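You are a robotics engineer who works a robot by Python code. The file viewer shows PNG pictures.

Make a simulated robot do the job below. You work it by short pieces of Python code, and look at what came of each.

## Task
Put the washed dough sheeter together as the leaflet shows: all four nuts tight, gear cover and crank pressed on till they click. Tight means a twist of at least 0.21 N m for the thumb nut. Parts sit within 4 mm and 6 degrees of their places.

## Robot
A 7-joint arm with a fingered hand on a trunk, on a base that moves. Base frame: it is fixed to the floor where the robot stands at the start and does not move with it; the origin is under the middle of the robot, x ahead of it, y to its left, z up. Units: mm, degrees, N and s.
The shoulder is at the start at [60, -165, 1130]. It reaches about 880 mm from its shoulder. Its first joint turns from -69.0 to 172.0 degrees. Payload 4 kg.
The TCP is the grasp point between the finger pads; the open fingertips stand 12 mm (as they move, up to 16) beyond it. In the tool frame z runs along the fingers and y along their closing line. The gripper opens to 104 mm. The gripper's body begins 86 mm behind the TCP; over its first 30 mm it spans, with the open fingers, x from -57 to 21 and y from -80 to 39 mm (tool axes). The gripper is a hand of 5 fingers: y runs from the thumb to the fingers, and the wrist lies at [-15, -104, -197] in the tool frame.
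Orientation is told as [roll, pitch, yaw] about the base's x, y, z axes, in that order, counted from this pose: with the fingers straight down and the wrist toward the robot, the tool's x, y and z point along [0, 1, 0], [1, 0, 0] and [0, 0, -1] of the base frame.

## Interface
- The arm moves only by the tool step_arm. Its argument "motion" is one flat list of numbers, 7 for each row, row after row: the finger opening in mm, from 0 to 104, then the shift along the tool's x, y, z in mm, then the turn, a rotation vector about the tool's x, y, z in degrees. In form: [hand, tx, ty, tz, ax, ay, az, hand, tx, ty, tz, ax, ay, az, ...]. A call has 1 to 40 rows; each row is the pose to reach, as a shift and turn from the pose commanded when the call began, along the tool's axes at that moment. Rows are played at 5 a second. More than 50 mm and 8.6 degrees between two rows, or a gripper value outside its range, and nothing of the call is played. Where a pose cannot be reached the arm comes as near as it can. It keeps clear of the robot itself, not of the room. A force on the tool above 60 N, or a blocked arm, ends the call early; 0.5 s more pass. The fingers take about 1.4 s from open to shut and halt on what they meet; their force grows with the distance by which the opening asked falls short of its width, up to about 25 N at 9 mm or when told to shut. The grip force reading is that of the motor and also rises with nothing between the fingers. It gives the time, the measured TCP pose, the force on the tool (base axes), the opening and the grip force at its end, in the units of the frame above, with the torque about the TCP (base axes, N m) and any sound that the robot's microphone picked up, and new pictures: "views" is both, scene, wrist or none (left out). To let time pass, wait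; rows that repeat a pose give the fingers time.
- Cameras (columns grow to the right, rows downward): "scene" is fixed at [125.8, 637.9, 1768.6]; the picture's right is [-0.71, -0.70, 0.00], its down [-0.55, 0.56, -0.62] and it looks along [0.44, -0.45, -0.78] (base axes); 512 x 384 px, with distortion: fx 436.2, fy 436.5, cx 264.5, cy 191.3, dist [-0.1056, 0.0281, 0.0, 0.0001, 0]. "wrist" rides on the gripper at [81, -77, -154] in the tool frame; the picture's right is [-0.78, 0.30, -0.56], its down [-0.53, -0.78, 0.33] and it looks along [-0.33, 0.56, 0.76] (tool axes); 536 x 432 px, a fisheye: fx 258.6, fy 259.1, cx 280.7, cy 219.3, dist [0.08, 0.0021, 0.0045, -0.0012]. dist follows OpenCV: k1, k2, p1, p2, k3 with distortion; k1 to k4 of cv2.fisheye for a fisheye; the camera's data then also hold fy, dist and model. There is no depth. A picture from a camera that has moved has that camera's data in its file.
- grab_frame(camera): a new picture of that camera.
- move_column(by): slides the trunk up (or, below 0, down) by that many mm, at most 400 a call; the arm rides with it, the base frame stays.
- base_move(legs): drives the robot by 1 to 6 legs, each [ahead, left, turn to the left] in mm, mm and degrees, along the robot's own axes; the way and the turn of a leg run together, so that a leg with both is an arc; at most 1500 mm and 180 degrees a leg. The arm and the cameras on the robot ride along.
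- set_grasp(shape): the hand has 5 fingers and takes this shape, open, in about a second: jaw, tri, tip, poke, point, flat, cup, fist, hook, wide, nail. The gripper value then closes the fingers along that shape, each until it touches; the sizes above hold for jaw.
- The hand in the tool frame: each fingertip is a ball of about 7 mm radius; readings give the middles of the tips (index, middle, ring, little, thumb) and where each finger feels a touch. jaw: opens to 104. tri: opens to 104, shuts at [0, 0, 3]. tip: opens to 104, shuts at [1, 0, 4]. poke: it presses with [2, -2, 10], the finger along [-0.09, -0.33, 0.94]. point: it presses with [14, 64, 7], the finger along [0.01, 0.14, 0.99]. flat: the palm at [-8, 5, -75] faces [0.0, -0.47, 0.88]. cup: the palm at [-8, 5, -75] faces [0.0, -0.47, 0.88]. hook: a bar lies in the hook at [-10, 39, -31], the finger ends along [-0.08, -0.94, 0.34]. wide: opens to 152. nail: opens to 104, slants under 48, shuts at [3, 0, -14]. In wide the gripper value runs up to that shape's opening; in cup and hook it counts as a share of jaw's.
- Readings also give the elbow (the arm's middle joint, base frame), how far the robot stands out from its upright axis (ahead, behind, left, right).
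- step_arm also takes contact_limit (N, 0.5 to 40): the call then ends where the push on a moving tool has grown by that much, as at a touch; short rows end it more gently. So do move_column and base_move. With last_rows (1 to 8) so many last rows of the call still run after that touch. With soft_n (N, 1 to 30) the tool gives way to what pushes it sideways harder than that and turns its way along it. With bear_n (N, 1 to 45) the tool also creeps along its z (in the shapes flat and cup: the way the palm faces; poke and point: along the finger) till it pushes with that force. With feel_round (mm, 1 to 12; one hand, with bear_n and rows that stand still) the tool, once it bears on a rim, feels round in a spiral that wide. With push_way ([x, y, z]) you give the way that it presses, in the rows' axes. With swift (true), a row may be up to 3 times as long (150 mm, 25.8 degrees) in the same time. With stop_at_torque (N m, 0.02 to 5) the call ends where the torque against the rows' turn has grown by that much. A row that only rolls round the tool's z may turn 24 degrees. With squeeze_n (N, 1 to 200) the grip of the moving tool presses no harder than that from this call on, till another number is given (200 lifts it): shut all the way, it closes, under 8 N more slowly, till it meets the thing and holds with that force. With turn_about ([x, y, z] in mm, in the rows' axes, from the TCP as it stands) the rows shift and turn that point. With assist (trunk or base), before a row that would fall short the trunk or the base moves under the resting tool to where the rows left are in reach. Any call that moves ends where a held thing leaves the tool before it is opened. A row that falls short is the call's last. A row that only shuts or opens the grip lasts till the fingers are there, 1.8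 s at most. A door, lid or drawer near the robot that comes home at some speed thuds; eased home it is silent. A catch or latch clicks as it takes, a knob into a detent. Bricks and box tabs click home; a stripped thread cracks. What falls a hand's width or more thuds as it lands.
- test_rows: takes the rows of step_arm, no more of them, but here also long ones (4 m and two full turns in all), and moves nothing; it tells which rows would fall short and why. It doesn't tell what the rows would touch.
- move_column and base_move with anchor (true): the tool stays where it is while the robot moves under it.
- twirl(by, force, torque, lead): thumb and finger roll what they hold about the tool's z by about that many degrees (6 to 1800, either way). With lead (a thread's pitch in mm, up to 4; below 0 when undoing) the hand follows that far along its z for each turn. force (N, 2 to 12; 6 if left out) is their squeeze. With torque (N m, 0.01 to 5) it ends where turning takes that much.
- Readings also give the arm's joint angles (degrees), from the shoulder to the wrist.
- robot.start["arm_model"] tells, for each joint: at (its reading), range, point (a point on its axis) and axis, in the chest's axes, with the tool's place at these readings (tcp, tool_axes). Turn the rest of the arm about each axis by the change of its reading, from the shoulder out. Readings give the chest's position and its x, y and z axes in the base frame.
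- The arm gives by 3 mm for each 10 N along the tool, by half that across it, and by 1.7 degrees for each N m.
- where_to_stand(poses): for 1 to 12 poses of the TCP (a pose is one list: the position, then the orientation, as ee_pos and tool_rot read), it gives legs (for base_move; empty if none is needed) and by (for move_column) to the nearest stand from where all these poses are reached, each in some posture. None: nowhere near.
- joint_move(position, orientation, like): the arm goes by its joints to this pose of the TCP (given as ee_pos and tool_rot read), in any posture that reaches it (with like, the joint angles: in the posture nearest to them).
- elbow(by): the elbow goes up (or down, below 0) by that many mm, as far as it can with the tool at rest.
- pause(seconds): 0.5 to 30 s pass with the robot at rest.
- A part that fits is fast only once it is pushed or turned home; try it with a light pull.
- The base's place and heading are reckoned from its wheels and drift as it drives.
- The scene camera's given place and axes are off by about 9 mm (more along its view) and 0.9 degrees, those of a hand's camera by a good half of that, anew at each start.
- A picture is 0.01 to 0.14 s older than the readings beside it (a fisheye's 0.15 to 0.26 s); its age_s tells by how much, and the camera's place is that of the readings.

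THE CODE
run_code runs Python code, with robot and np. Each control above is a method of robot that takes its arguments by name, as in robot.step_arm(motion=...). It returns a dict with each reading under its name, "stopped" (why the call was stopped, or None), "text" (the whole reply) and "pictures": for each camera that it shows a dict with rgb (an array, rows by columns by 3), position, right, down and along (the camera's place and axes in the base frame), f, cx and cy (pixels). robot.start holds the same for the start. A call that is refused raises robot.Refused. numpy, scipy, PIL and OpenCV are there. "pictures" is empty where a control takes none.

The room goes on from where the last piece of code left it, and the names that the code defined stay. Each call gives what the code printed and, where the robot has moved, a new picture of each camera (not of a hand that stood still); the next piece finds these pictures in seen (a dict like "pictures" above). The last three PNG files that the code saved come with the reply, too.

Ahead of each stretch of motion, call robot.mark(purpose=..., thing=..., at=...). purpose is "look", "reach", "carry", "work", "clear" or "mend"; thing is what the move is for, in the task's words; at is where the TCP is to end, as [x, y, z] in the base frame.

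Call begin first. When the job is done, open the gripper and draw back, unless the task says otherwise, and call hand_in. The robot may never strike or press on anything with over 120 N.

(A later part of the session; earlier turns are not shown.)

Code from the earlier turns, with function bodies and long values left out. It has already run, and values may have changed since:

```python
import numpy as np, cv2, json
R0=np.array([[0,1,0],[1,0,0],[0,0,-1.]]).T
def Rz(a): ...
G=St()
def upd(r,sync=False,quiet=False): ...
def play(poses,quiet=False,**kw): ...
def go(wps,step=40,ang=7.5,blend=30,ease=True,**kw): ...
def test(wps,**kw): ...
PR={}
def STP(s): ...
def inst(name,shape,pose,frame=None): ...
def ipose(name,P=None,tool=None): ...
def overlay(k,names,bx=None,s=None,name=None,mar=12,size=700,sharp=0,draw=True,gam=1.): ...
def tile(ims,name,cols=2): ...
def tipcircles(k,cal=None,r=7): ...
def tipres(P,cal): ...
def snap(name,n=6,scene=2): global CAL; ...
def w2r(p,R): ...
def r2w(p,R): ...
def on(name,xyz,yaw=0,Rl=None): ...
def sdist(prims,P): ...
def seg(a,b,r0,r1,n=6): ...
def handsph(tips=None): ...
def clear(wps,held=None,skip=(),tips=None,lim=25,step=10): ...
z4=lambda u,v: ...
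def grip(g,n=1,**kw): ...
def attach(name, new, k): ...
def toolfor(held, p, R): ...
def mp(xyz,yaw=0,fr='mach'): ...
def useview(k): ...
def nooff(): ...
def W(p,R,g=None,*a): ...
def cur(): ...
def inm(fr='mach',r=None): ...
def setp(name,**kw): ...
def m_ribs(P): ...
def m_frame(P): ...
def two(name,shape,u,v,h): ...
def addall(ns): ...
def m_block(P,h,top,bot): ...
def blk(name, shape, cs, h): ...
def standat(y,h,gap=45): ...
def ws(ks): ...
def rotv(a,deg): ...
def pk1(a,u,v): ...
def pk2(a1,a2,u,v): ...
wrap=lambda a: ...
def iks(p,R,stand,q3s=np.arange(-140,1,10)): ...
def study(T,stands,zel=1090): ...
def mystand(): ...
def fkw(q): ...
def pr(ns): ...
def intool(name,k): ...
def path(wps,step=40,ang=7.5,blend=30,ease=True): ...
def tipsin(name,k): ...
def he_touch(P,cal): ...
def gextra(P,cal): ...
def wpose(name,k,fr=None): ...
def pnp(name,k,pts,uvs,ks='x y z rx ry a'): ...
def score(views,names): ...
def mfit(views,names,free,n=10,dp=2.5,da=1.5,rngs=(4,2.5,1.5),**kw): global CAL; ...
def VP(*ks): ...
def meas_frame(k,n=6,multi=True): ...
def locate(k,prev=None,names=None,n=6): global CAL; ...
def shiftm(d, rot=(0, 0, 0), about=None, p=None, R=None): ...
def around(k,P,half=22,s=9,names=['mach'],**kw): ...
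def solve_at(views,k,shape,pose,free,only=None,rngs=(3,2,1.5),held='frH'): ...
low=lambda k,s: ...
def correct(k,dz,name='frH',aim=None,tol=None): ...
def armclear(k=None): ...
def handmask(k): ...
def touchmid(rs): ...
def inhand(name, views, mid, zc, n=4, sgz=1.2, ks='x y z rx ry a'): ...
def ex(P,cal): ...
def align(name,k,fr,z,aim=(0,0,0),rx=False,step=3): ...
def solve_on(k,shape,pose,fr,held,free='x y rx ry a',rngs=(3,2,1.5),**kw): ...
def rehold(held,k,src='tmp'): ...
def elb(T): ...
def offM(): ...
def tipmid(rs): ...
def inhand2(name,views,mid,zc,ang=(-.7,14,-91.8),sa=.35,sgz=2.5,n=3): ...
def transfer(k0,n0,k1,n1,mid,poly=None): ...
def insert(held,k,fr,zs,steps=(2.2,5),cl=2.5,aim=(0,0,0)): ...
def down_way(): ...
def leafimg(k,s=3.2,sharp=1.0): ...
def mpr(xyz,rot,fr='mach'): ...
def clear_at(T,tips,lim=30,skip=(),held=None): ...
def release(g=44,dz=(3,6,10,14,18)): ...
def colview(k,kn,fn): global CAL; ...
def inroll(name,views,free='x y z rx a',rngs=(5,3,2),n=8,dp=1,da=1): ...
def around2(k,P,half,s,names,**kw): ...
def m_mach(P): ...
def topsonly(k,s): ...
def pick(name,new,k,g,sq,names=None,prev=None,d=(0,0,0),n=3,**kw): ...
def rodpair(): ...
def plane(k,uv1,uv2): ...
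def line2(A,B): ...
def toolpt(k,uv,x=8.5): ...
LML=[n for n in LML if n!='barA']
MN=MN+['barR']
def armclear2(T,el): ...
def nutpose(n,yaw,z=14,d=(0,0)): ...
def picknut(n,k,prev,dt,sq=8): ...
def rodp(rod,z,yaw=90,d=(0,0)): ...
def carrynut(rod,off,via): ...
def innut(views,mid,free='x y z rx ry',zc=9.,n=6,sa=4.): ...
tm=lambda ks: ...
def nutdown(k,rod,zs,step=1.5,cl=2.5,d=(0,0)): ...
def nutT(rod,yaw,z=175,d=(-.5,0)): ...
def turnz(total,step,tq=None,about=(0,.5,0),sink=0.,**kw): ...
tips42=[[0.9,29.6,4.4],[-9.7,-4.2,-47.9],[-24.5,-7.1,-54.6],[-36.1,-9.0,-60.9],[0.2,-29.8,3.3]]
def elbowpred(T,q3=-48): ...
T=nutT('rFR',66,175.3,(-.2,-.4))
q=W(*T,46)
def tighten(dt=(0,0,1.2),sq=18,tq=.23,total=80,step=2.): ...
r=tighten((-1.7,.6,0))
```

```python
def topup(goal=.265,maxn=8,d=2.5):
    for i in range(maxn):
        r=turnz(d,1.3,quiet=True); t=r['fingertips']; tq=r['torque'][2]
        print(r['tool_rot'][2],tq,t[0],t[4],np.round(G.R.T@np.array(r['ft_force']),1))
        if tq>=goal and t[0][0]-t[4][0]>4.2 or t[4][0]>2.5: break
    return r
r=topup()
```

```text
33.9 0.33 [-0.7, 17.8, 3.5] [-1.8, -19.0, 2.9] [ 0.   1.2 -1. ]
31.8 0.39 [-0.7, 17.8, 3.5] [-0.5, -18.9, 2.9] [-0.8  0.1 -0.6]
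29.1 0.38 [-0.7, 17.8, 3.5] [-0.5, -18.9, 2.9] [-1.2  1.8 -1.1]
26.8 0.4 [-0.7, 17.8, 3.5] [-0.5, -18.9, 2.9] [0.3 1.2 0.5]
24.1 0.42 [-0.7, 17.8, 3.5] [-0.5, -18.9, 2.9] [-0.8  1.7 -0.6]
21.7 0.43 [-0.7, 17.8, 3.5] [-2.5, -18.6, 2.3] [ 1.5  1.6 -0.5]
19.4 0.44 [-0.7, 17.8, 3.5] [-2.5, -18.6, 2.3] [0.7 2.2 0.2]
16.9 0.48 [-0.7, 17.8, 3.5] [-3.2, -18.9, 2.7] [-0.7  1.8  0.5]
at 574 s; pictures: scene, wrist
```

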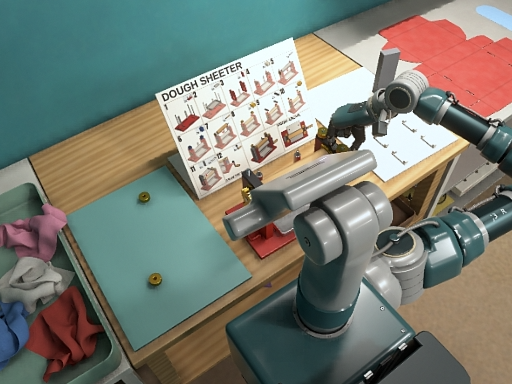

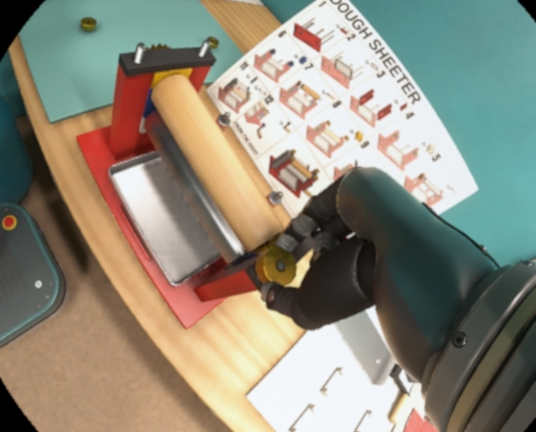

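```python
print([{k:v for k,v in r.items() if 'sound' in k or 'hear' in k or 'micro' in k} for r,_,_ in G.log[-12:]])
print(set(k for r,_,_ in G.log for k in r))
robot.mark(purpose='clear',thing='thumb nut',at=list(map(float,G.p+[0,0,50])))
r=grip(42,3)
r=upd(robot.move_column(by=50),sync=True); print(r['elbow'],r['chest position'])
PR['nFR.z']=162.; MN.append('nFR')
```

```text
[{}, {}, {}, {}, {}, {}, {}, {}, {}, {}, {}, {}]
{"joints allow a turn about the tool's z of", 'ft_force', 'stopped in row 13', 'time_s', 'stopped in row 10', 'text', 'stopped in row 6', 'stopped in row 5', 'stands out', 'stopped in row 2', 'the tool went since the first touch', 'stopped', 'stopped in row 15', 'grip_force', 'stopped in row 7', 'strokes', 'tool_rot', 'chest position', 'mean force', 'stopped in row 12', 'stopped in row 11', 'joint angles', 'stopped in row 19', 'chest axes', 'shape', 'trunk travel left (down, up)', 'stopped in row 9', 'stopped in row 8', 'stopped in row 4', 'torque', 'fingertips', 'pictures', 'stopped in row 3', 'elbow', 'robot x, y, heading', 'ee_pos', 'touch', 'fingers rolled', 'finger_gap'}
time_s:576.3 | ee_pos:[523.2, -3.8, 1009.5] | tool_rot:[0.1, -0.2, 16.1] | ft_force:[0.5, 0.1, -0.4] | torque:[0.02, 0.04, 0.01] | finger_gap:43.6 | grip_force:0.0 | joint angles:[72.8, 105.9, -62.9, 120.8, 106.1, -60.0, -11.2]   {'mean force': [0.59, 0.46, -0.12], "joints allow a turn about the tool's z of": [90.0, -100.0]}
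time_s:577.4 | ee_pos:[523.5, -5.8, 1059.2] | tool_rot:[0.1, -0.2, 16.1] | ft_force:[-0.5, -0.6, 0.8] | torque:[0.0, 0.02, -0.02] | finger_gap:43.6 | grip_force:0.0 | joint angles:[73.0, 105.9, -62.8, 120.7, 106.2, -60.2, -11.3]   
[110.7, -60.4, 1215.4] [206.0, 423.6, 1185.5]
at 577 s; pictures: scene, wrist
```

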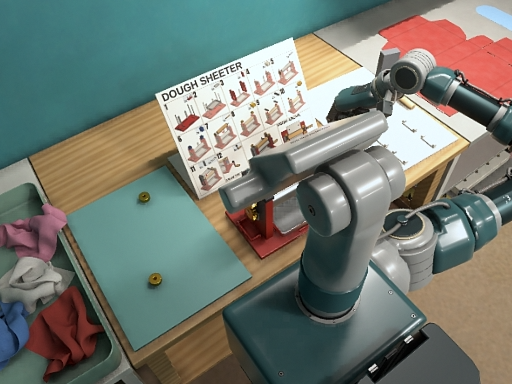

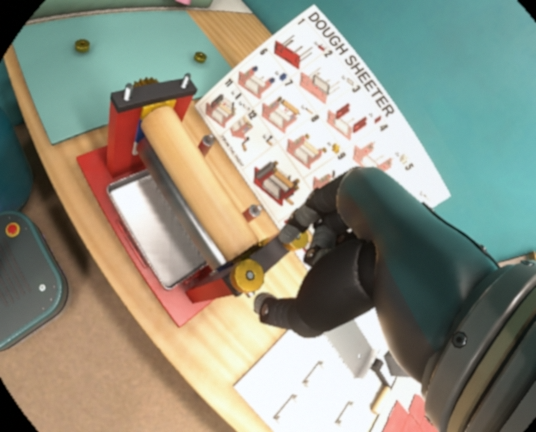

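```python
G.off=(np.array([3.,-2,-1]),np.eye(3))
g=nutpose('nutD',10,14,(-1.2,0)); pre=(g[0]+[-3,2,50],g[1])
wps=[W([620,170,1070],Rz(16)@R0,42),W([790,365,1010],Rz(12)@R0,42),W(*pre,42)]
clear(wps,tips=tips42,lim=45); test(wps+[W(*g,42)])
robot.mark(purpose='reach',thing='thumb nut',at=list(map(float,W(*g)[0])))
r=go(wps,blend=50); print(r['elbow'],armclear())
snap('w145',4); locate('w145','w135',LML,n=5); print(intool('nutD','w145'))
tile([overlay('w145',LML)],'a.png')
```

```text
clearance {'nutD/fing': (40.7, '62/62'), 'nutD/thumb': (44.4, '62/62'), 'rBL/thumb': (38.4, '27/62'), 'rFR/thumb': (42.2, '2/62'), 'nFR/fing': (45.0, '1/62'), 'nFR/thumb': (39.3, '1/62')}
every row is in reach
fingertips at the last pose, as now bent (base frame): [[910.0, 364.0, 840.0], [878.0, 350.0, 891.0], [878.0, 334.0, 900.0], [879.0, 322.0, 906.0], [853.0, 354.0, 841.0]]
time_s:581.3 | ee_pos:[878.5, 362.5, 894.8] | tool_rot:[0.0, 0.0, 9.6] | ft_force:[0.1, 0.0, 0.2] | torque:[0.0, -0.02, -0.02] | finger_gap:43.6 | grip_force:0.1 | joint angles:[71.3, 16.8, -76.4, 74.3, 47.5, -62.7, 40.3]   {"joints allow a turn about the tool's z of": [90.0, -80.0]}
[533.8, 123.6, 1083.0] {'frL': 57, 'woodM': 47, 'yeL': 58, 'rFL': 43, 'rBL': 34, 'barL': 48}
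w145 [-1.14 -0.41 -0.66 -0.19  0.24  0.23] [5.59, 5.5, 4.17, 3.49, 3.46]
[  4.55  -3.98 -65.14   0.12  -0.17 -10.  ]
at 581 s; pictures: scene, wrist, a.png
```

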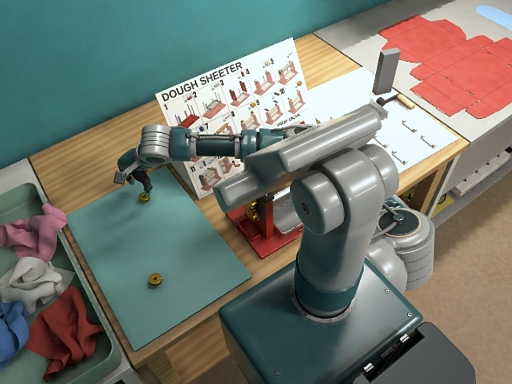

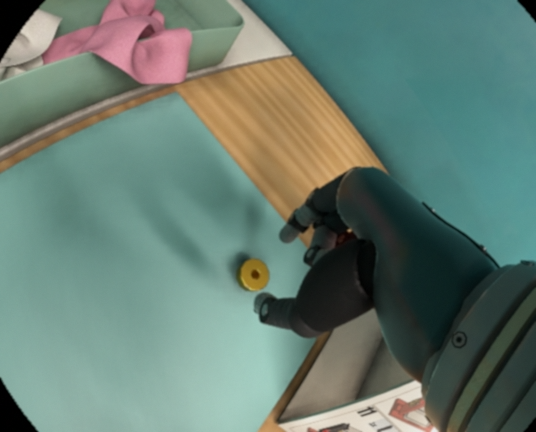

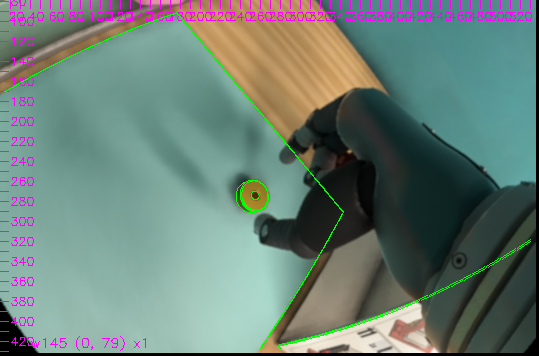

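```python
useview('w145')
r=upd(robot.elbow(by=70)); print(r['elbow'])
assert r['elbow'][2]>1125
r=go([W(g[0]+[0,0,.5],g[1],42)],step=12,contact_limit=4); print(r['elbow'],armclear())
snap('w146',4); locate('w146','w145',LML,n=3); print(intool('nutD','w146')); print(tipsin('nutD','w146')[[0,4]])
tile([around2('w146',ipose('nutD')[0]+[0,0,8],50,6,['nutD'])],'a.png')
```

```text
offset [0.81 0.45 0.15] [-0.12  0.17  0.  ]
time_s:582.3 | ee_pos:[878.4, 362.3, 894.7] | tool_rot:[0.0, -0.1, 9.6] | ft_force:[1.0, -0.4, -0.9] | torque:[-0.02, 0.0, 0.0] | finger_gap:43.6 | grip_force:0.1 | joint angles:[83.7, 17.5, -96.9, 74.3, 58.6, -52.3, 49.6]   
[545.7, 116.4, 1145.7]
time_s:584.8 | ee_pos:[882.5, 357.9, 842.7] | tool_rot:[0.0, -0.1, 9.6] | ft_force:[0.4, 0.3, -0.9] | torque:[0.0, 0.01, -0.03] | finger_gap:43.6 | grip_force:0.0 | joint angles:[79.4, 16.0, -98.8, 69.5, 55.9, -47.3, 49.4]   {"joints allow a turn about the tool's z of": [80.0, -70.0]}
[545.4, 122.7, 1124.1] {'frL': 57, 'woodM': 68, 'yeL': 63, 'rFL': 62, 'rBL': 36, 'barL': 48}
w146 [-0.25 -1.32  2.07  0.01  0.07 -0.11] [5.04, 4.25, 3.56]
[ -0.24   2.51 -16.87  -0.1    0.06  -9.64]
[[ 28.39   2.56  12.8 ]
 [-28.24  -8.58  14.13]]
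at 585 s; pictures: scene, wrist, a.png
```

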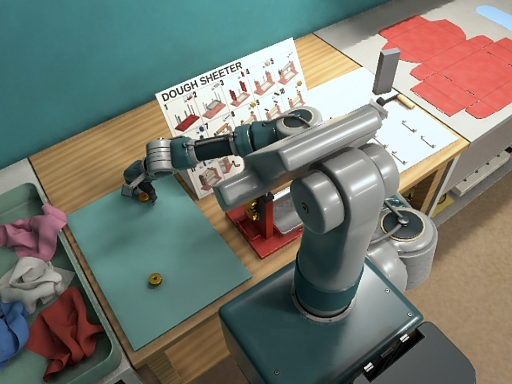

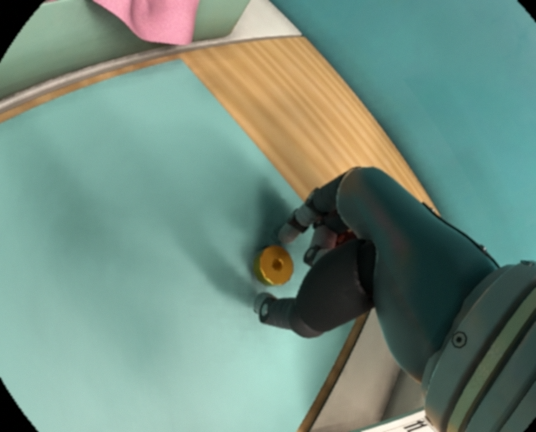

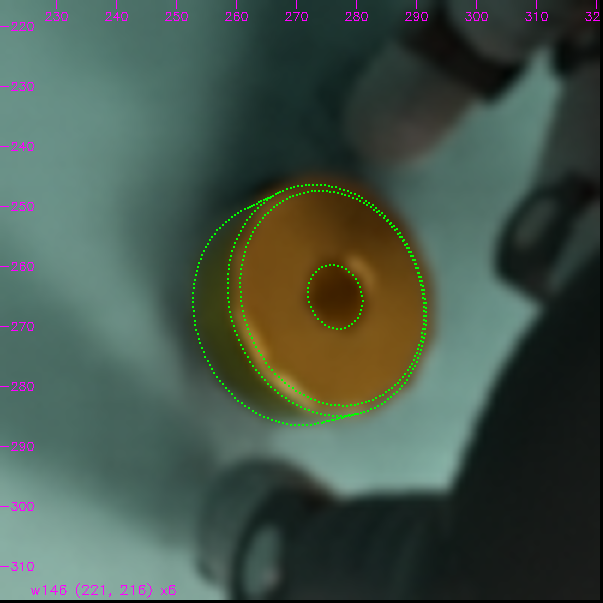

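```python
r=picknut('nutD','w147','w146',(1.6,-.8,0.))
print(r.get('touch'),armclear())
tile([around2('w147',ipose('nutDg')[0]+[0,0,8],50,6,['nH'])],'a.png')
```

```text
time_s:586.4 | ee_pos:[882.2, 359.4, 844.2] | tool_rot:[0.0, -0.1, 9.6] | ft_force:[-0.3, 0.2, -0.7] | torque:[0.0, 0.02, -0.02] | finger_gap:25.2 | grip_force:8.1 | joint angles:[79.4, 15.9, -98.8, 69.5, 55.8, -47.4, 49.6]   {'mean force': [0.06, 0.11, -0.03], 'touch': [[-0.5, 13.8, 4.1], None, None, None, [-0.7, -13.6, 2.6]], "joints allow a turn about the tool's z of": [90.0, -70.0]}
[[0.1, 17.8, 4.0], [-9.0, -3.5, -55.0], [-24.4, -7.7, -61.9], [-36.8, -8.0, -67.9], [0.5, -19.3, 2.9]]
w147 [-0.08 -1.6  -0.73  0.02  0.15 -0.09] [5.25, 5.25]
nutDg.x=884.67(0.30) nutDg.y=356.79(0.31)
{'w147': (136, 0.57)}
[0.23, -0.11, -14.7]
[[-0.5, 13.8, 4.1], None, None, None, [-0.7, -13.6, 2.6]] {'frL': 59, 'woodM': 69, 'yeL': 64, 'rFL': 61, 'rBL': 38, 'barL': 50}
at 586 s; pictures: scene, wrist, a.png
```

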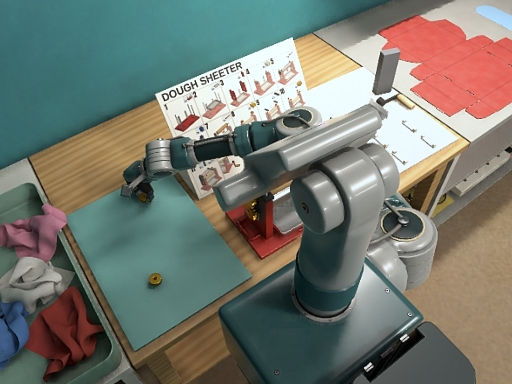

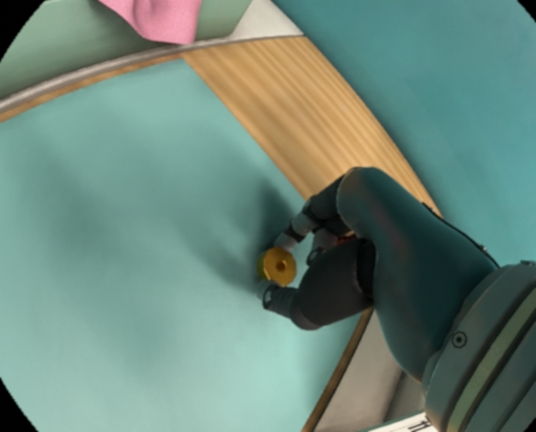

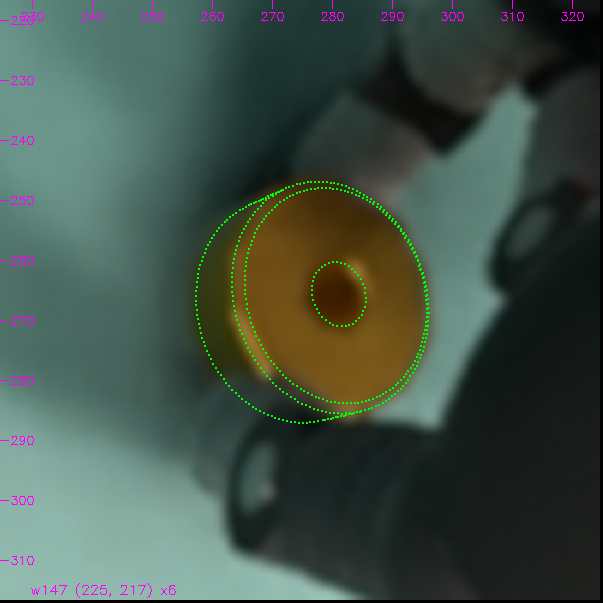

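```python
r=carrynut('rBL',(0.3,1,-.5),[([770,330,1030],Rz(35)@R0)])
print(r['elbow'],r.get('touch'),armclear())
snap('w148',4); locate('w148','w147',MN,n=6)
t=r['fingertips']; innut(['w148'],(t[0][1]+t[4][1])/2)
print(wpose('nH','w148','rBL'))
tile([around2('w148',ipose('rBL')[0]+[0,0,185],45,7,['nH','rBL','barL']),around2('w148',ipose('rBL')[0]+[0,0,185],45,7,['nH','rBL','barL'],draw=False,gam=.7)],'a.png')
```

```text
clearance {'rBL/fing': (16.3, '43/43'), 'rBL/thumb': (19.1, '43/43'), 'rBL/held': (9.4, '43/43')}
every row is in reach
fingertips at the last pose, as now be 17
time_s:590.3 | ee_pos:[636.2, 197.0, 1033.1] | tool_rot:[-0.2, 0.1, 78.5] | ft_force:[0.0, -0.8, -0.5] | torque:[-0.02, -0.01, 0.02] | finger_gap:23.9 | grip_force:8.2 | joint angles:[89.2, 62.9, -80.6, 107.2, 118.1, -72.0, -46.7]   {'touch': [[-0.3, 13.5, 4.3], None, None, None, [0.8, -13.6, 3.4]], "joints allow a turn about the tool's z of": [190.0, -140.0]}
[354.7, -66.7, 1185.7] [[-0.3, 13.5, 4.3], None, None, None, [0.8, -13.6, 3.4]] {}
w148 [-0.98  0.78  0.92 -0.14  0.03 -0.08] [4.96, 4.92, 4.91, 4.68, 3.78, 3.74]
nH.x=-0.77(0.53) nH.y=0.78(0.63) nH.z=-12.80(0.68) nH.rx=-0.66(2.23) nH.ry=-1.15(2.45)
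{'w148': (133, 0.48)}
scores [np.float32(5.67), np.float32(5.67), np.float32(5.67), np.float32(5.67), np.float32(5.66), np.float32(5.5)]
[ -0.85  -0.64 187.26  -0.82  -0.88  89.83]
at 590 s; pictures: scene, wrist, a.png
```

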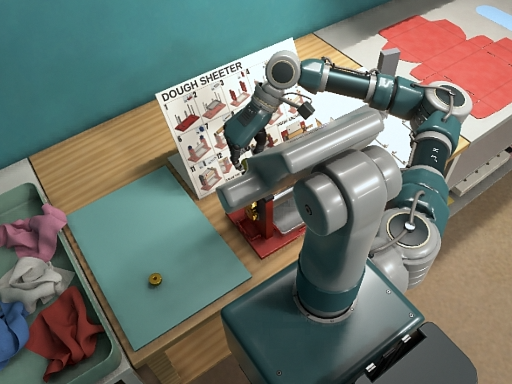

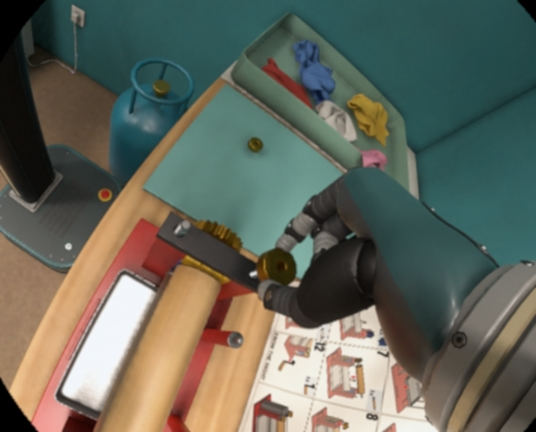

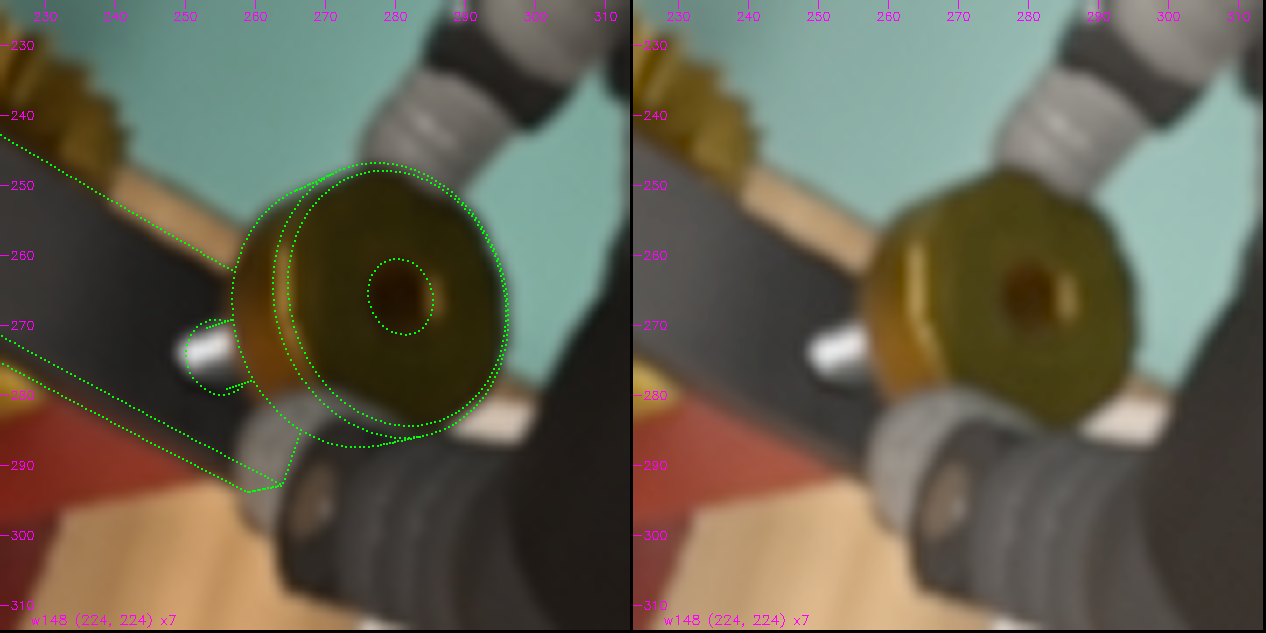

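```python
setp('nH',x=-.4,y=.3,z=-13.7,rx=0,ry=0)
r=nutdown('w148','rBL',(182,159),step=1.4,cl=3.)
snap('w149',4); locate('w149','w148',MN,n=3)
t=r['fingertips']; print(t,r.get('touch')); print(wpose('nH','w149','rBL'),intool('rBL','w149'))
tile([around2('w149',ipose('rBL')[0]+[0,0,175],45,7,['nH','rBL','barL']),around2('w149',ipose('rBL')[0]+[0,0,175],45,7,['nH','rBL','barL'],draw=False,gam=.7)],'a.png')
```

```text
offset [0.4  1.41 0.85] [-0.29 -0.1  -0.18]
time_s:594.1 | ee_pos:[635.8, 198.2, 1013.8] | tool_rot:[-0.2, 0.2, 78.5] | ft_force:[-3.0, -0.3, -0.1] | torque:[-0.01, 0.03, 0.03] | finger_gap:24.0 | grip_force:8.9 | joint angles:[87.0, 62.9, -81.1, 107.3, 116.6, -70.3, -47.5] | STOP: stopped in row 17: the force on the tool changed by as much as was asked; the commanded pose now lies on the row's line, as far along as the tool got {'touch': [[0.0, 12.6, 4.4], None, None, None, [0.2, -13.2, 3.2]], "joints allow a turn about the tool's z of": [190.0, -140.0], 'stopped in row 17': "the force on the tool changed by as much as was asked; the commanded pose now lies on the row's line, as far along as the tool got"}
w149 [ 0.07  1.03  0.01 -0.18  0.08 -0.09] [4.92, 4.87, 4.6]
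[[0.1, 17.8, 4.0], [-8.8, -3.2, -58.6], [-25.3, -4.0, -64.3], [-36.7, -6.2, -70.2], [0.5, -19.3, 2.9]] [[0.0, 12.6, 4.4], None, None, None, [0.2, -13.2, 3.2]]
[  0.16   0.85 165.95  -0.1    0.44  89.76] [   0.02    0.76 -179.65    0.44    0.1   -89.76]
at 594 s; pictures: scene, wrist, a.png
```

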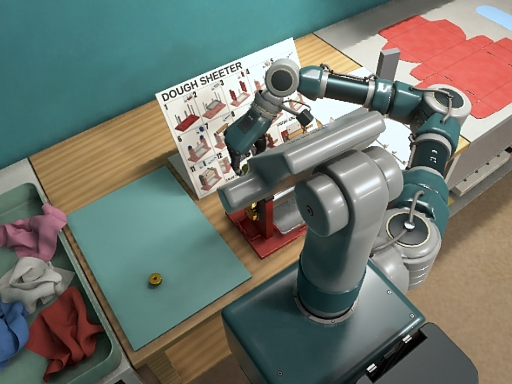

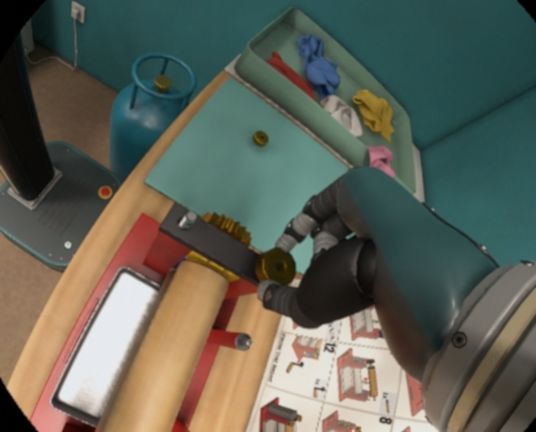

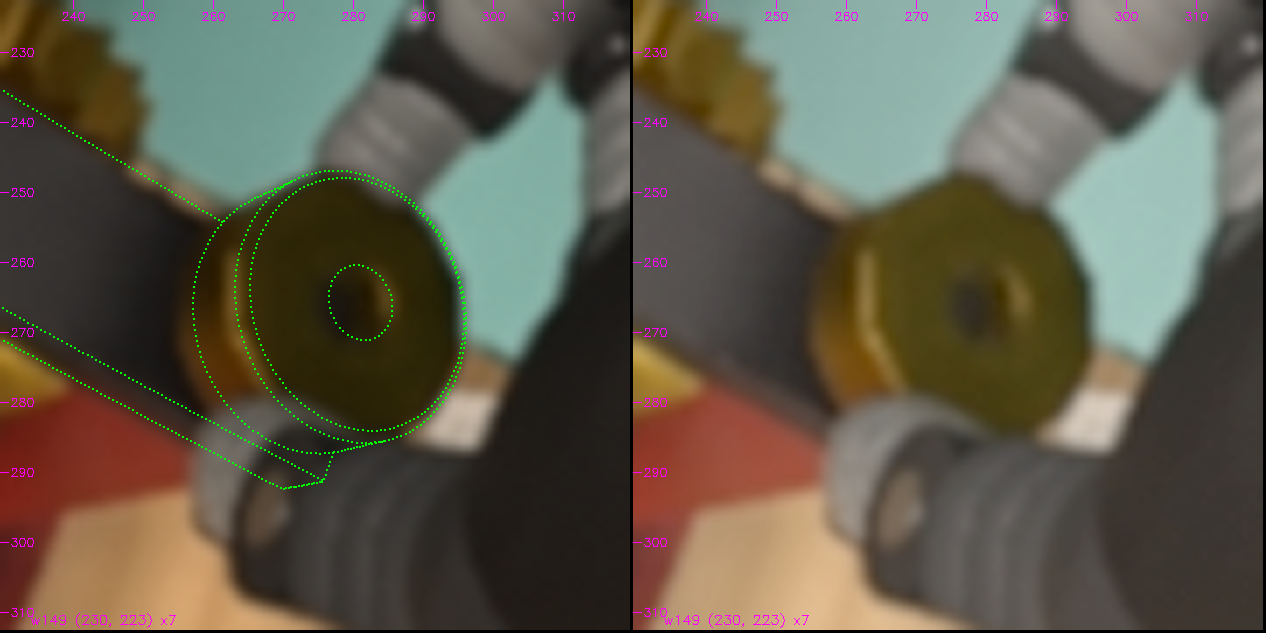

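```python
inst('nBL','nut',[0,0,166,0,0,0],'rBL'); G.scene=[n for n in G.scene if n!='nH']+['nBL']
robot.mark(purpose='work',thing='thumb nut',at=list(map(float,G.p-[0,0,4])))
r=upd(robot.twirl(by=1150,force=8,torque=0.08,lead=1.25),sync=True)
snap('w150',4); locate('w150','w149',MN,n=3); mfit(['w150'],['nBL'],['nBL.z'],n=4,dp=2); print(intool('rBL','w150'))
tile([around2('w150',ipose('rBL')[0]+[0,0,175],45,7,['nBL','rBL','barL']),around2('w150',ipose('rBL')[0]+[0,0,175],45,7,['nBL'],draw=False,gam=.7)],'a.png')
```

```text
time_s:639.8 | ee_pos:[636.9, 198.6, 1011.7] | tool_rot:[0.0, -0.3, 78.3] | ft_force:[-0.1, 0.2, -0.2] | torque:[0.02, 0.0, 0.0] | finger_gap:34.2 | grip_force:0.0 | joint angles:[86.3, 63.1, -81.0, 107.4, 116.8, -69.7, -48.0] | STOP: the twist at the wrist rose to the torque asked for {'fingers rolled': 891.0, 'strokes': 23}
w150 [-0.76  1.53 -0.14 -0.17 -0.02 -0.02] [4.99, 4.92, 4.25]
nBL.z=162.41(0.30)
{'w150': (149, 0.68)}
scores [np.float32(4.91), np.float32(4.91), np.float32(4.91), np.float32(3.1)]
[  -2.      0.85 -176.48   -0.1     0.05  -89.79]
at 640 s; pictures: scene, wrist, a.png
```

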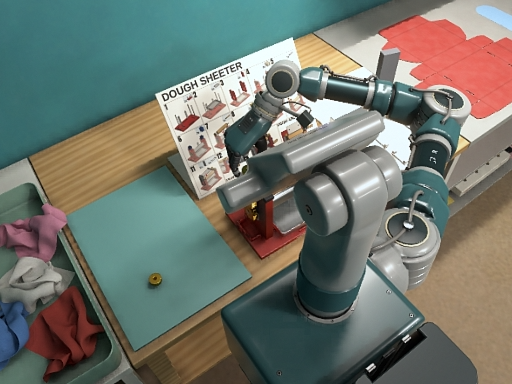

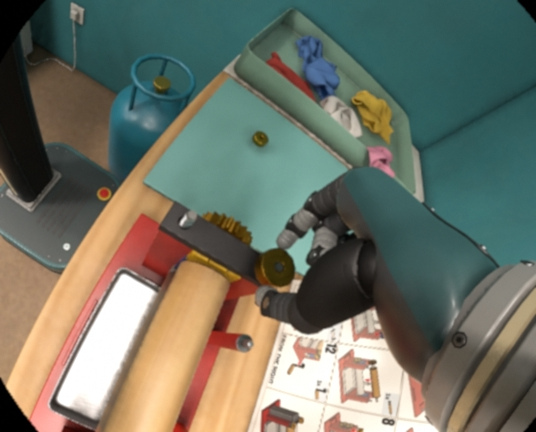

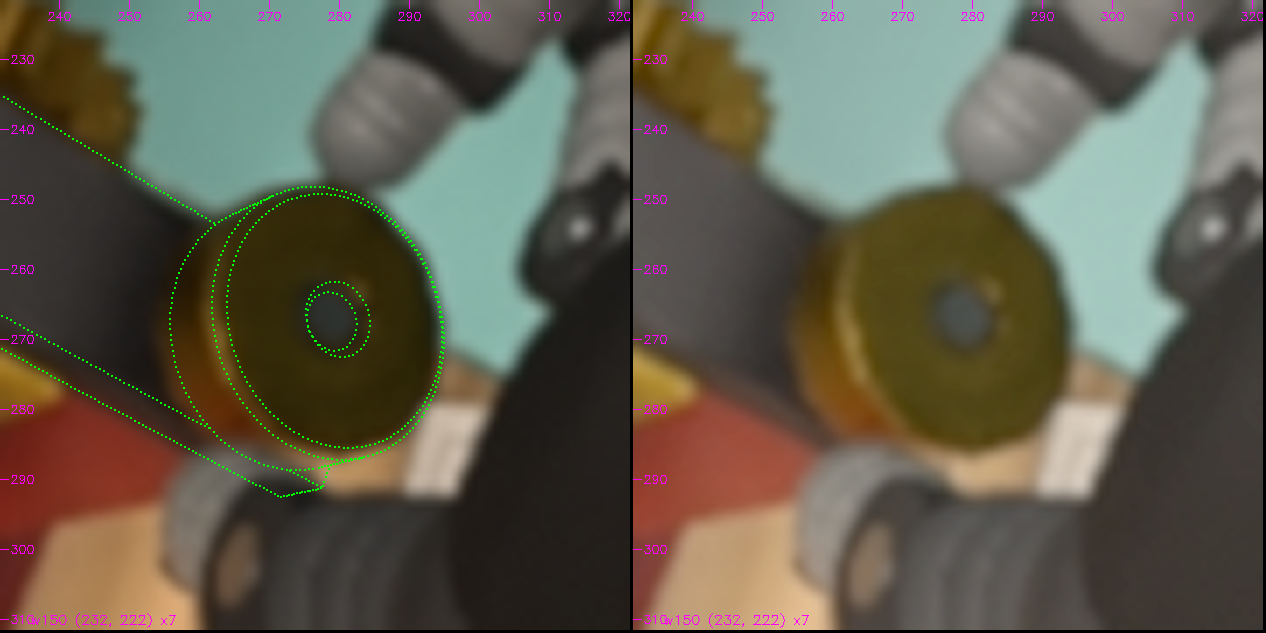

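```python
r=tighten((-.8,-1.9,1.2),sq=18,tq=.28,total=80,step=2.)
```

```text
time_s:641.1 | ee_pos:[636.3, 196.8, 1009.1] | tool_rot:[0.0, -0.3, 78.6] | ft_force:[-1.5, 1.7, -0.1] | torque:[0.01, 0.01, 0.08] | finger_gap:27.6 | grip_force:17.6 | joint angles:[86.0, 63.3, -81.0, 107.1, 116.9, -69.8, -48.6]   {'mean force': [-0.41, 0.68, 0.71], 'touch': [[-1.2, 16.1, 3.0], None, None, None, [0.8, -13.5, 2.3]], "joints allow a turn about the tool's z of": [190.0, -140.0]}
[0.2, 19.1, 3.2] [-0.5, -18.2, 2.5] [ 0.54  0.59 -0.71]
time_s:650.2 | ee_pos:[636.9, 195.1, 1009.1] | tool_rot:[0.3, -0.1, 17.0] | ft_force:[1.0, -0.1, 1.2] | torque:[0.02, 0.0, 0.28] | finger_gap:24.3 | grip_force:18.0 | joint angles:[88.3, 69.4, -83.8, 129.1, 71.1, -63.0, 37.0] | STOP: stopped in row 33: the torque grew by the amount asked; the commanded pose is now the measured one {'touch': [[-0.4, 15.1, 2.6], None, None, None, [1.0, -14.2, 1.9]], "joints allow a turn about the tool's z of": [130.0, -210.0], 'stopped in row 33': 'the torque grew by the amount asked; the commanded pose is now the measured one'}
[0.2, 19.1, 3.2] [-0.2, -17.6, 1.9] [-0.38  0.93 -1.2 ]
at 650 s; pictures: scene, wrist
```

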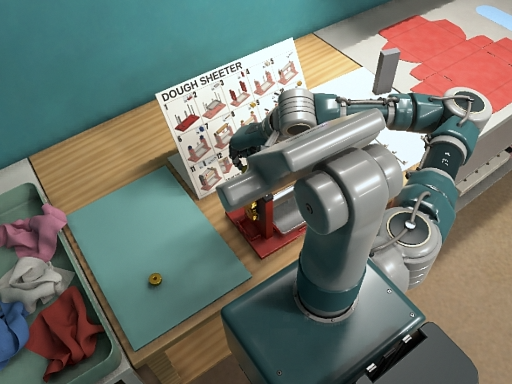

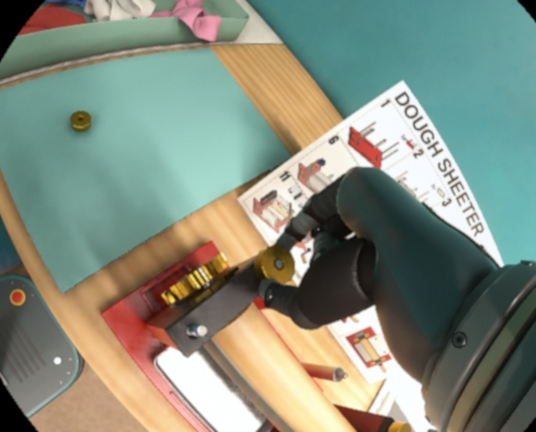

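```python
PR['nBL.z']=162.; MN.append('nBL')
st=mystand(); print(st)
for dz in (130,60,0):
    for q3 in(-75,-90,-105): print(dz,q3,elbowpred(nutpose('nutB',30,14+dz),q3))
```

```text
(np.float64(209.70454432263134), np.float64(419.84663754781815), np.float64(-9.817875832483123), np.float64(1187.4))
130 -75 [(array([ 71.,  17., -75., 116.,  48., -84.,  53.]), 28, array([ 535.,  112., 1086.]), 'woodM', 49)]
130 -90 [(array([ 87.,  19., -90., 116.,  54., -71.,  63.]), 28, array([ 546.,  100., 1168.]), 'rFL', 115)]
130 -105 [(array([ 102.,   17., -105.,  116.,   59.,  -58.,   72.]), 28, array([ 544.,  111., 1251.]), 'rFL', 165)]
60 -75 [(array([ 59.,  17., -75., 114.,  37., -81.,  48.]), 30, array([ 506.,  116., 1021.]), 'rFL', 7)]
60 -90 [(array([ 74.,  19., -90., 114.,  43., -71.,  60.]), 30, array([ 533.,  101., 1097.]), 'rFL', 46)]
60 -105 [(array([  89.,   17., -105.,  114.,   47.,  -60.,   72.]), 30, array([ 550.,  109., 1176.]), 'rFL', 94)]
0 -75 [(array([ 50.,  17., -75., 111.,  29., -76.,  44.]), 33, array([477., 121., 978.]), 'barL', 0)]
0 -90 [(array([ 64.,  19., -90., 111.,  34., -68.,  57.]), 33, array([ 514.,  105., 1045.]), 'rFL', -1)]
0 -105 [(array([  79.,   17., -105.,  111.,   37.,  -60.,   70.]), 33, array([ 543.,  110., 1117.]), 'rFL', 37)]
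at 650 s; pictures: none, as the robot has not moved
```

```python
G.off=(np.array([0.,0,0]),np.eye(3))
g=nutpose('nutB',30,14,(-1.0,0)); pre=(g[0]+[0,-3,110],g[1])
robot.mark(purpose='clear',thing='thumb nut',at=list(map(float,G.p+[0,0,30])))
r=play([(G.p+[0,0,z],G.R,42) for z in(0,0,6,20)],quiet=True)
wps=[(G.p+[0,0,22],G.R,42),W([655,400,1030],Rz(27)@R0,42),W(*pre,42)]
clear(wps,tips=tips42,lim=35)
robot.mark(purpose='reach',thing='thumb nut',at=list(map(float,W(*g)[0])))
r=go(wps,blend=50); print(r['elbow'],armclear())
snap('w151',4); locate('w151','w145',LML,n=5); print(intool('nutB','w151'))
tile([overlay('w151',LML)],'a.png')
```

```text
clearance {'rBL/fing': (29.5, '1/35'), 'rBL/thumb': (28.7, '1/35'), 'barL/thumb': (34.0, '1/35'), 'nBL/fing': (22.3, '1/35'), 'nBL/thumb': (21.9, '1/35')}
time_s:655.0 | ee_pos:[665.6, 482.1, 951.7] | tool_rot:[0.1, -0.2, 29.0] | ft_force:[1.1, 0.1, 0.0] | torque:[-0.01, 0.02, -0.01] | finger_gap:43.3 | grip_force:0.1 | joint angles:[84.8, 20.0, -91.1, 116.7, 51.5, -70.8, 63.2]   {"joints allow a turn about the tool's z of": [120.0, -210.0]}
[538.1, 100.2, 1155.5] {}
w151 [-0.61 -0.3   0.05 -0.14  0.17  0.  ] [5.39, 5.39, 5.39, 5.39, 5.39]
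[  -1.62    5.73 -122.87    0.07   -0.01  -29.26]
at 655 s; pictures: scene, wrist, a.png
```

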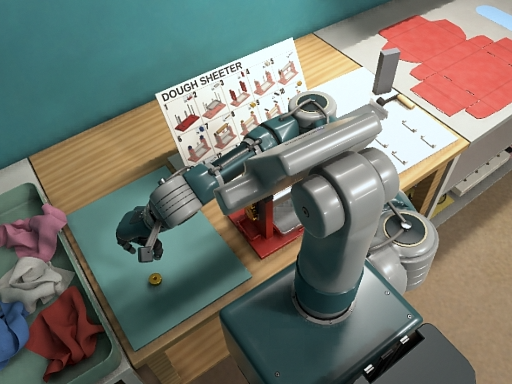

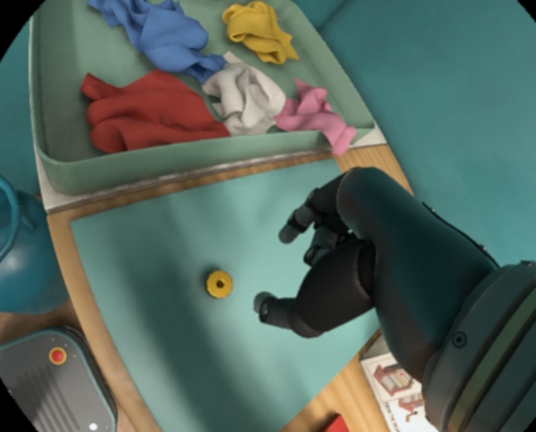

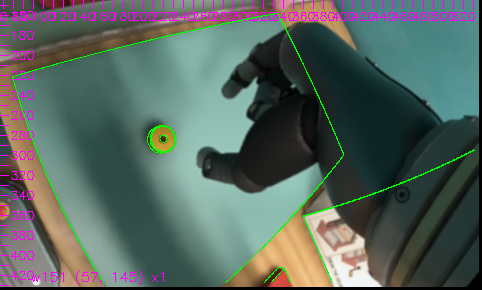

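```python
useview('w151')
r=upd(robot.elbow(by=35)); print(r['elbow'])
q1=W(g[0]+[0,0,22],g[1],42); q2=W(g[0]+[0,0,1],g[1],42)
r=go([(*q1,28),(*q2,8)],blend=5); print(r['elbow'],armclear())
snap('w152',4); locate('w152','w151',LML,n=4); print(intool('nutB','w152')); print(tipsin('nutB','w152')[[0,4]])
tile([around2('w152',ipose('nutB')[0]+[0,0,8],50,6,['nutB'])],'a.png')
```

```text
offset [ 3.73 -0.2  -1.13] [-0.07  0.01 -0.74]
time_s:655.8 | ee_pos:[665.6, 482.3, 951.9] | tool_rot:[0.1, -0.2, 29.0] | ft_force:[0.5, -0.3, 0.0] | torque:[-0.04, -0.03, -0.01] | finger_gap:43.3 | grip_force:0.2 | joint angles:[90.6, 19.6, -96.9, 116.7, 53.2, -66.2, 67.1]   
[542.2, 103.0, 1186.2]
time_s:657.4 | ee_pos:[662.6, 487.3, 843.8] | tool_rot:[0.0, 0.0, 29.6] | ft_force:[0.2, 0.9, -1.4] | torque:[0.0, -0.03, 0.01] | finger_gap:43.3 | grip_force:0.1 | joint angles:[79.0, 17.7, -105.0, 111.2, 37.4, -60.2, 70.6]   {"joints allow a turn about the tool's z of": [120.0, -40.0]}
[537.9, 115.1, 1116.6] {'frL': 58, 'woodM': 67, 'yeL': 62, 'rFL': 38, 'barL': 49, 'nBL': 64}
w152 [-0.37  0.55  2.08 -0.15 -0.   -0.15] [4.75, 4.72, 4.07, 3.09]
[ -1.58  -0.64 -17.45   0.14  -0.03 -29.69]
[[ 26.12  14.96  13.1 ]
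 [-23.39 -13.48  14.89]]
at 657 s; pictures: scene, wrist, a.png
```

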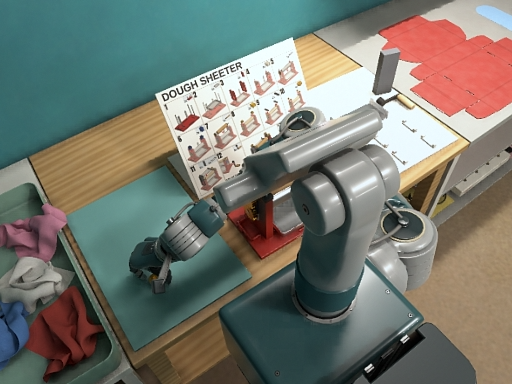

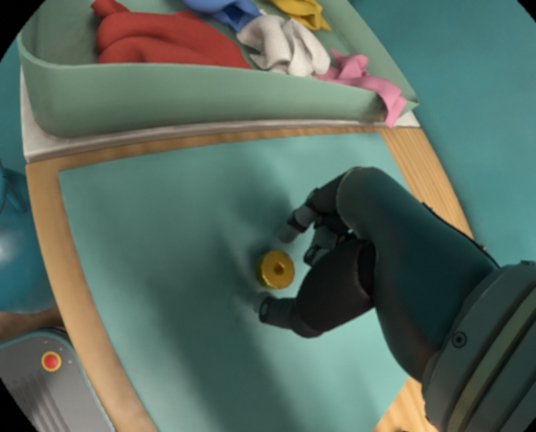

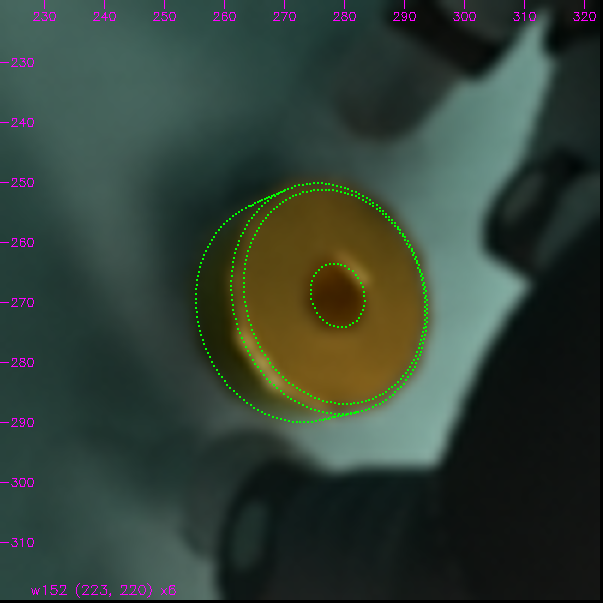

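```python
r=picknut('nutB','w153','w152',(-.3,-2.2,1.3))
print(r.get('touch'),armclear())
tile([around2('w153',ipose('nutBg')[0]+[0,0,8],50,6,['nH'])],'a.png')
```

```text
time_s:659.8 | ee_pos:[659.3, 483.6, 843.6] | tool_rot:[0.0, 0.0, 29.6] | ft_force:[0.2, -0.1, -0.2] | torque:[0.0, -0.02, 0.01] | finger_gap:24.8 | grip_force:8.0 | joint angles:[78.7, 18.1, -105.2, 111.8, 36.8, -60.4, 70.8]   {'mean force': [0.03, -0.06, -0.01], 'touch': [[0.5, 13.8, 3.7], None, None, None, [1.0, -13.9, 2.9]], "joints allow a turn about the tool's z of": [120.0, -40.0]}
[[0.1, 19.5, 4.0], [-8.0, -1.8, -59.4], [-24.5, -4.8, -66.1], [-37.0, -6.0, -70.6], [-0.2, -20.3, 2.4]]
w153 [ 0.85  1.28 -1.13 -0.02  0.15 -0.1 ] [4.78, 4.68]
nutBg.x=662.43(0.27) nutBg.y=482.85(0.33)
{'w153': (133, 0.58)}
[0.05, -0.2, -13.32]
[[0.5, 13.8, 3.7], None, None, None, [1.0, -13.9, 2.9]] {'frL': 59, 'woodM': 67, 'yeL': 63, 'rFL': 39, 'barL': 50, 'nBL': 66}
at 660 s; pictures: scene, wrist, a.png
```

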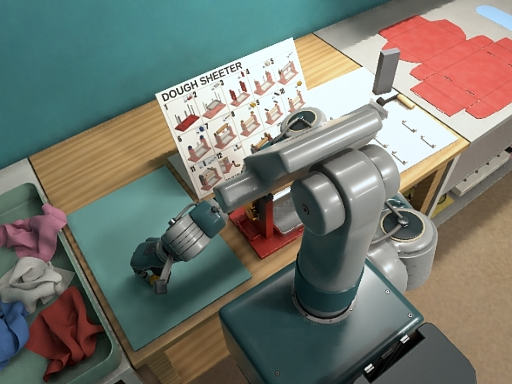

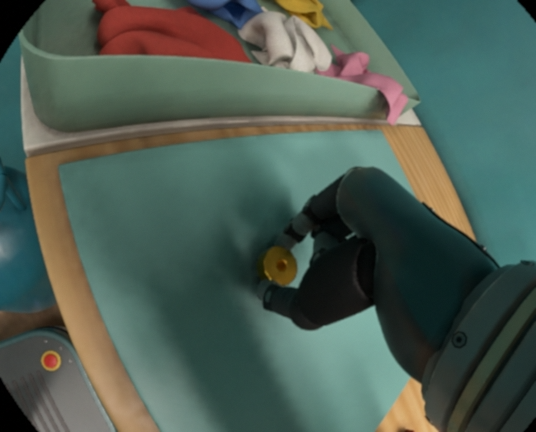

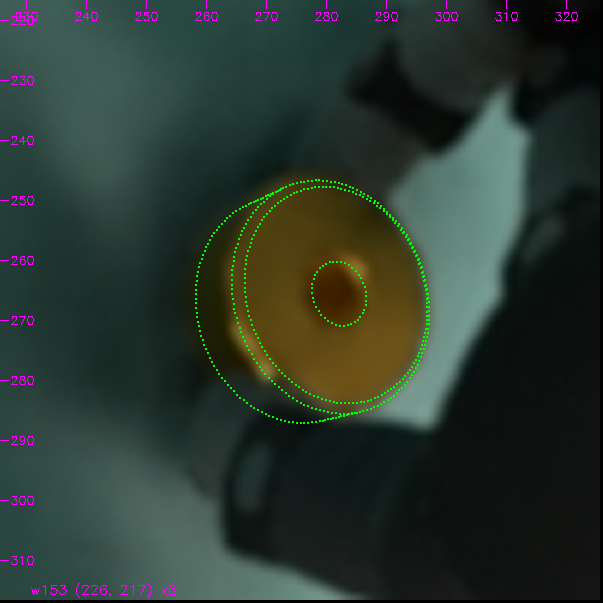

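```python
r=carrynut('rFL',(0.3,1.2,0.5),[([620,360,1030],Rz(55)@R0)])
print(r['elbow'],r.get('touch'),armclear())
snap('w154',4); locate('w154','w148',MN,n=5)
t=r['fingertips']; innut(['w154'],(t[0][1]+t[4][1])/2)
print(wpose('nH','w154','rFL'))
tile([around2('w154',ipose('rFL')[0]+[0,0,185],45,7,['nH','rFL','barL']),around2('w154',ipose('rFL')[0]+[0,0,185],45,7,['nH','rFL','barL'],draw=False,gam=.7)],'a.png')
```

```text
clearance {'rFL/fing': (15.4, '41/41'), 'rFL/thumb': (18.3, '41/41'), 'rFL/held': (8.4, '41/41')}
every row is in reach
fingertips at the last pose, as now be 16
time_s:663.7 | ee_pos:[565.1, 212.4, 1031.3] | tool_rot:[-0.2, 0.1, 78.0] | ft_force:[-0.3, -0.6, -0.7] | torque:[-0.04, 0.03, 0.0] | finger_gap:23.9 | grip_force:7.9 | joint angles:[93.3, 72.3, -86.1, 122.7, 117.7, -66.4, -41.4]   {'touch': [[-0.5, 13.3, 4.7], None, None, None, [0.2, -14.5, 2.4]], "joints allow a turn about the tool's z of": [60.0, -160.0]}
[299.2, -76.9, 1196.9] [[-0.5, 13.3, 4.7], None, None, None, [0.2, -14.5, 2.4]] {}
w154 [-0.04  1.26 -1.4  -0.07 -0.01 -0.03] [4.54, 4.52, 4.5, 4.1, 3.96]
nH.x=-1.00(0.52) nH.y=1.25(0.65) nH.z=-11.84(0.68) nH.rx=-1.46(2.36) nH.ry=-0.19(2.27)
{'w154': (132, 0.49)}
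scores [np.float32(4.88), np.float32(4.86), np.float32(4.86), np.float32(4.85), np.float32(4.8), np.float32(4.64)]
[ -0.72   1.07 183.66  -1.67  -0.01  89.34]
at 664 s; pictures: scene, wrist, a.png
```

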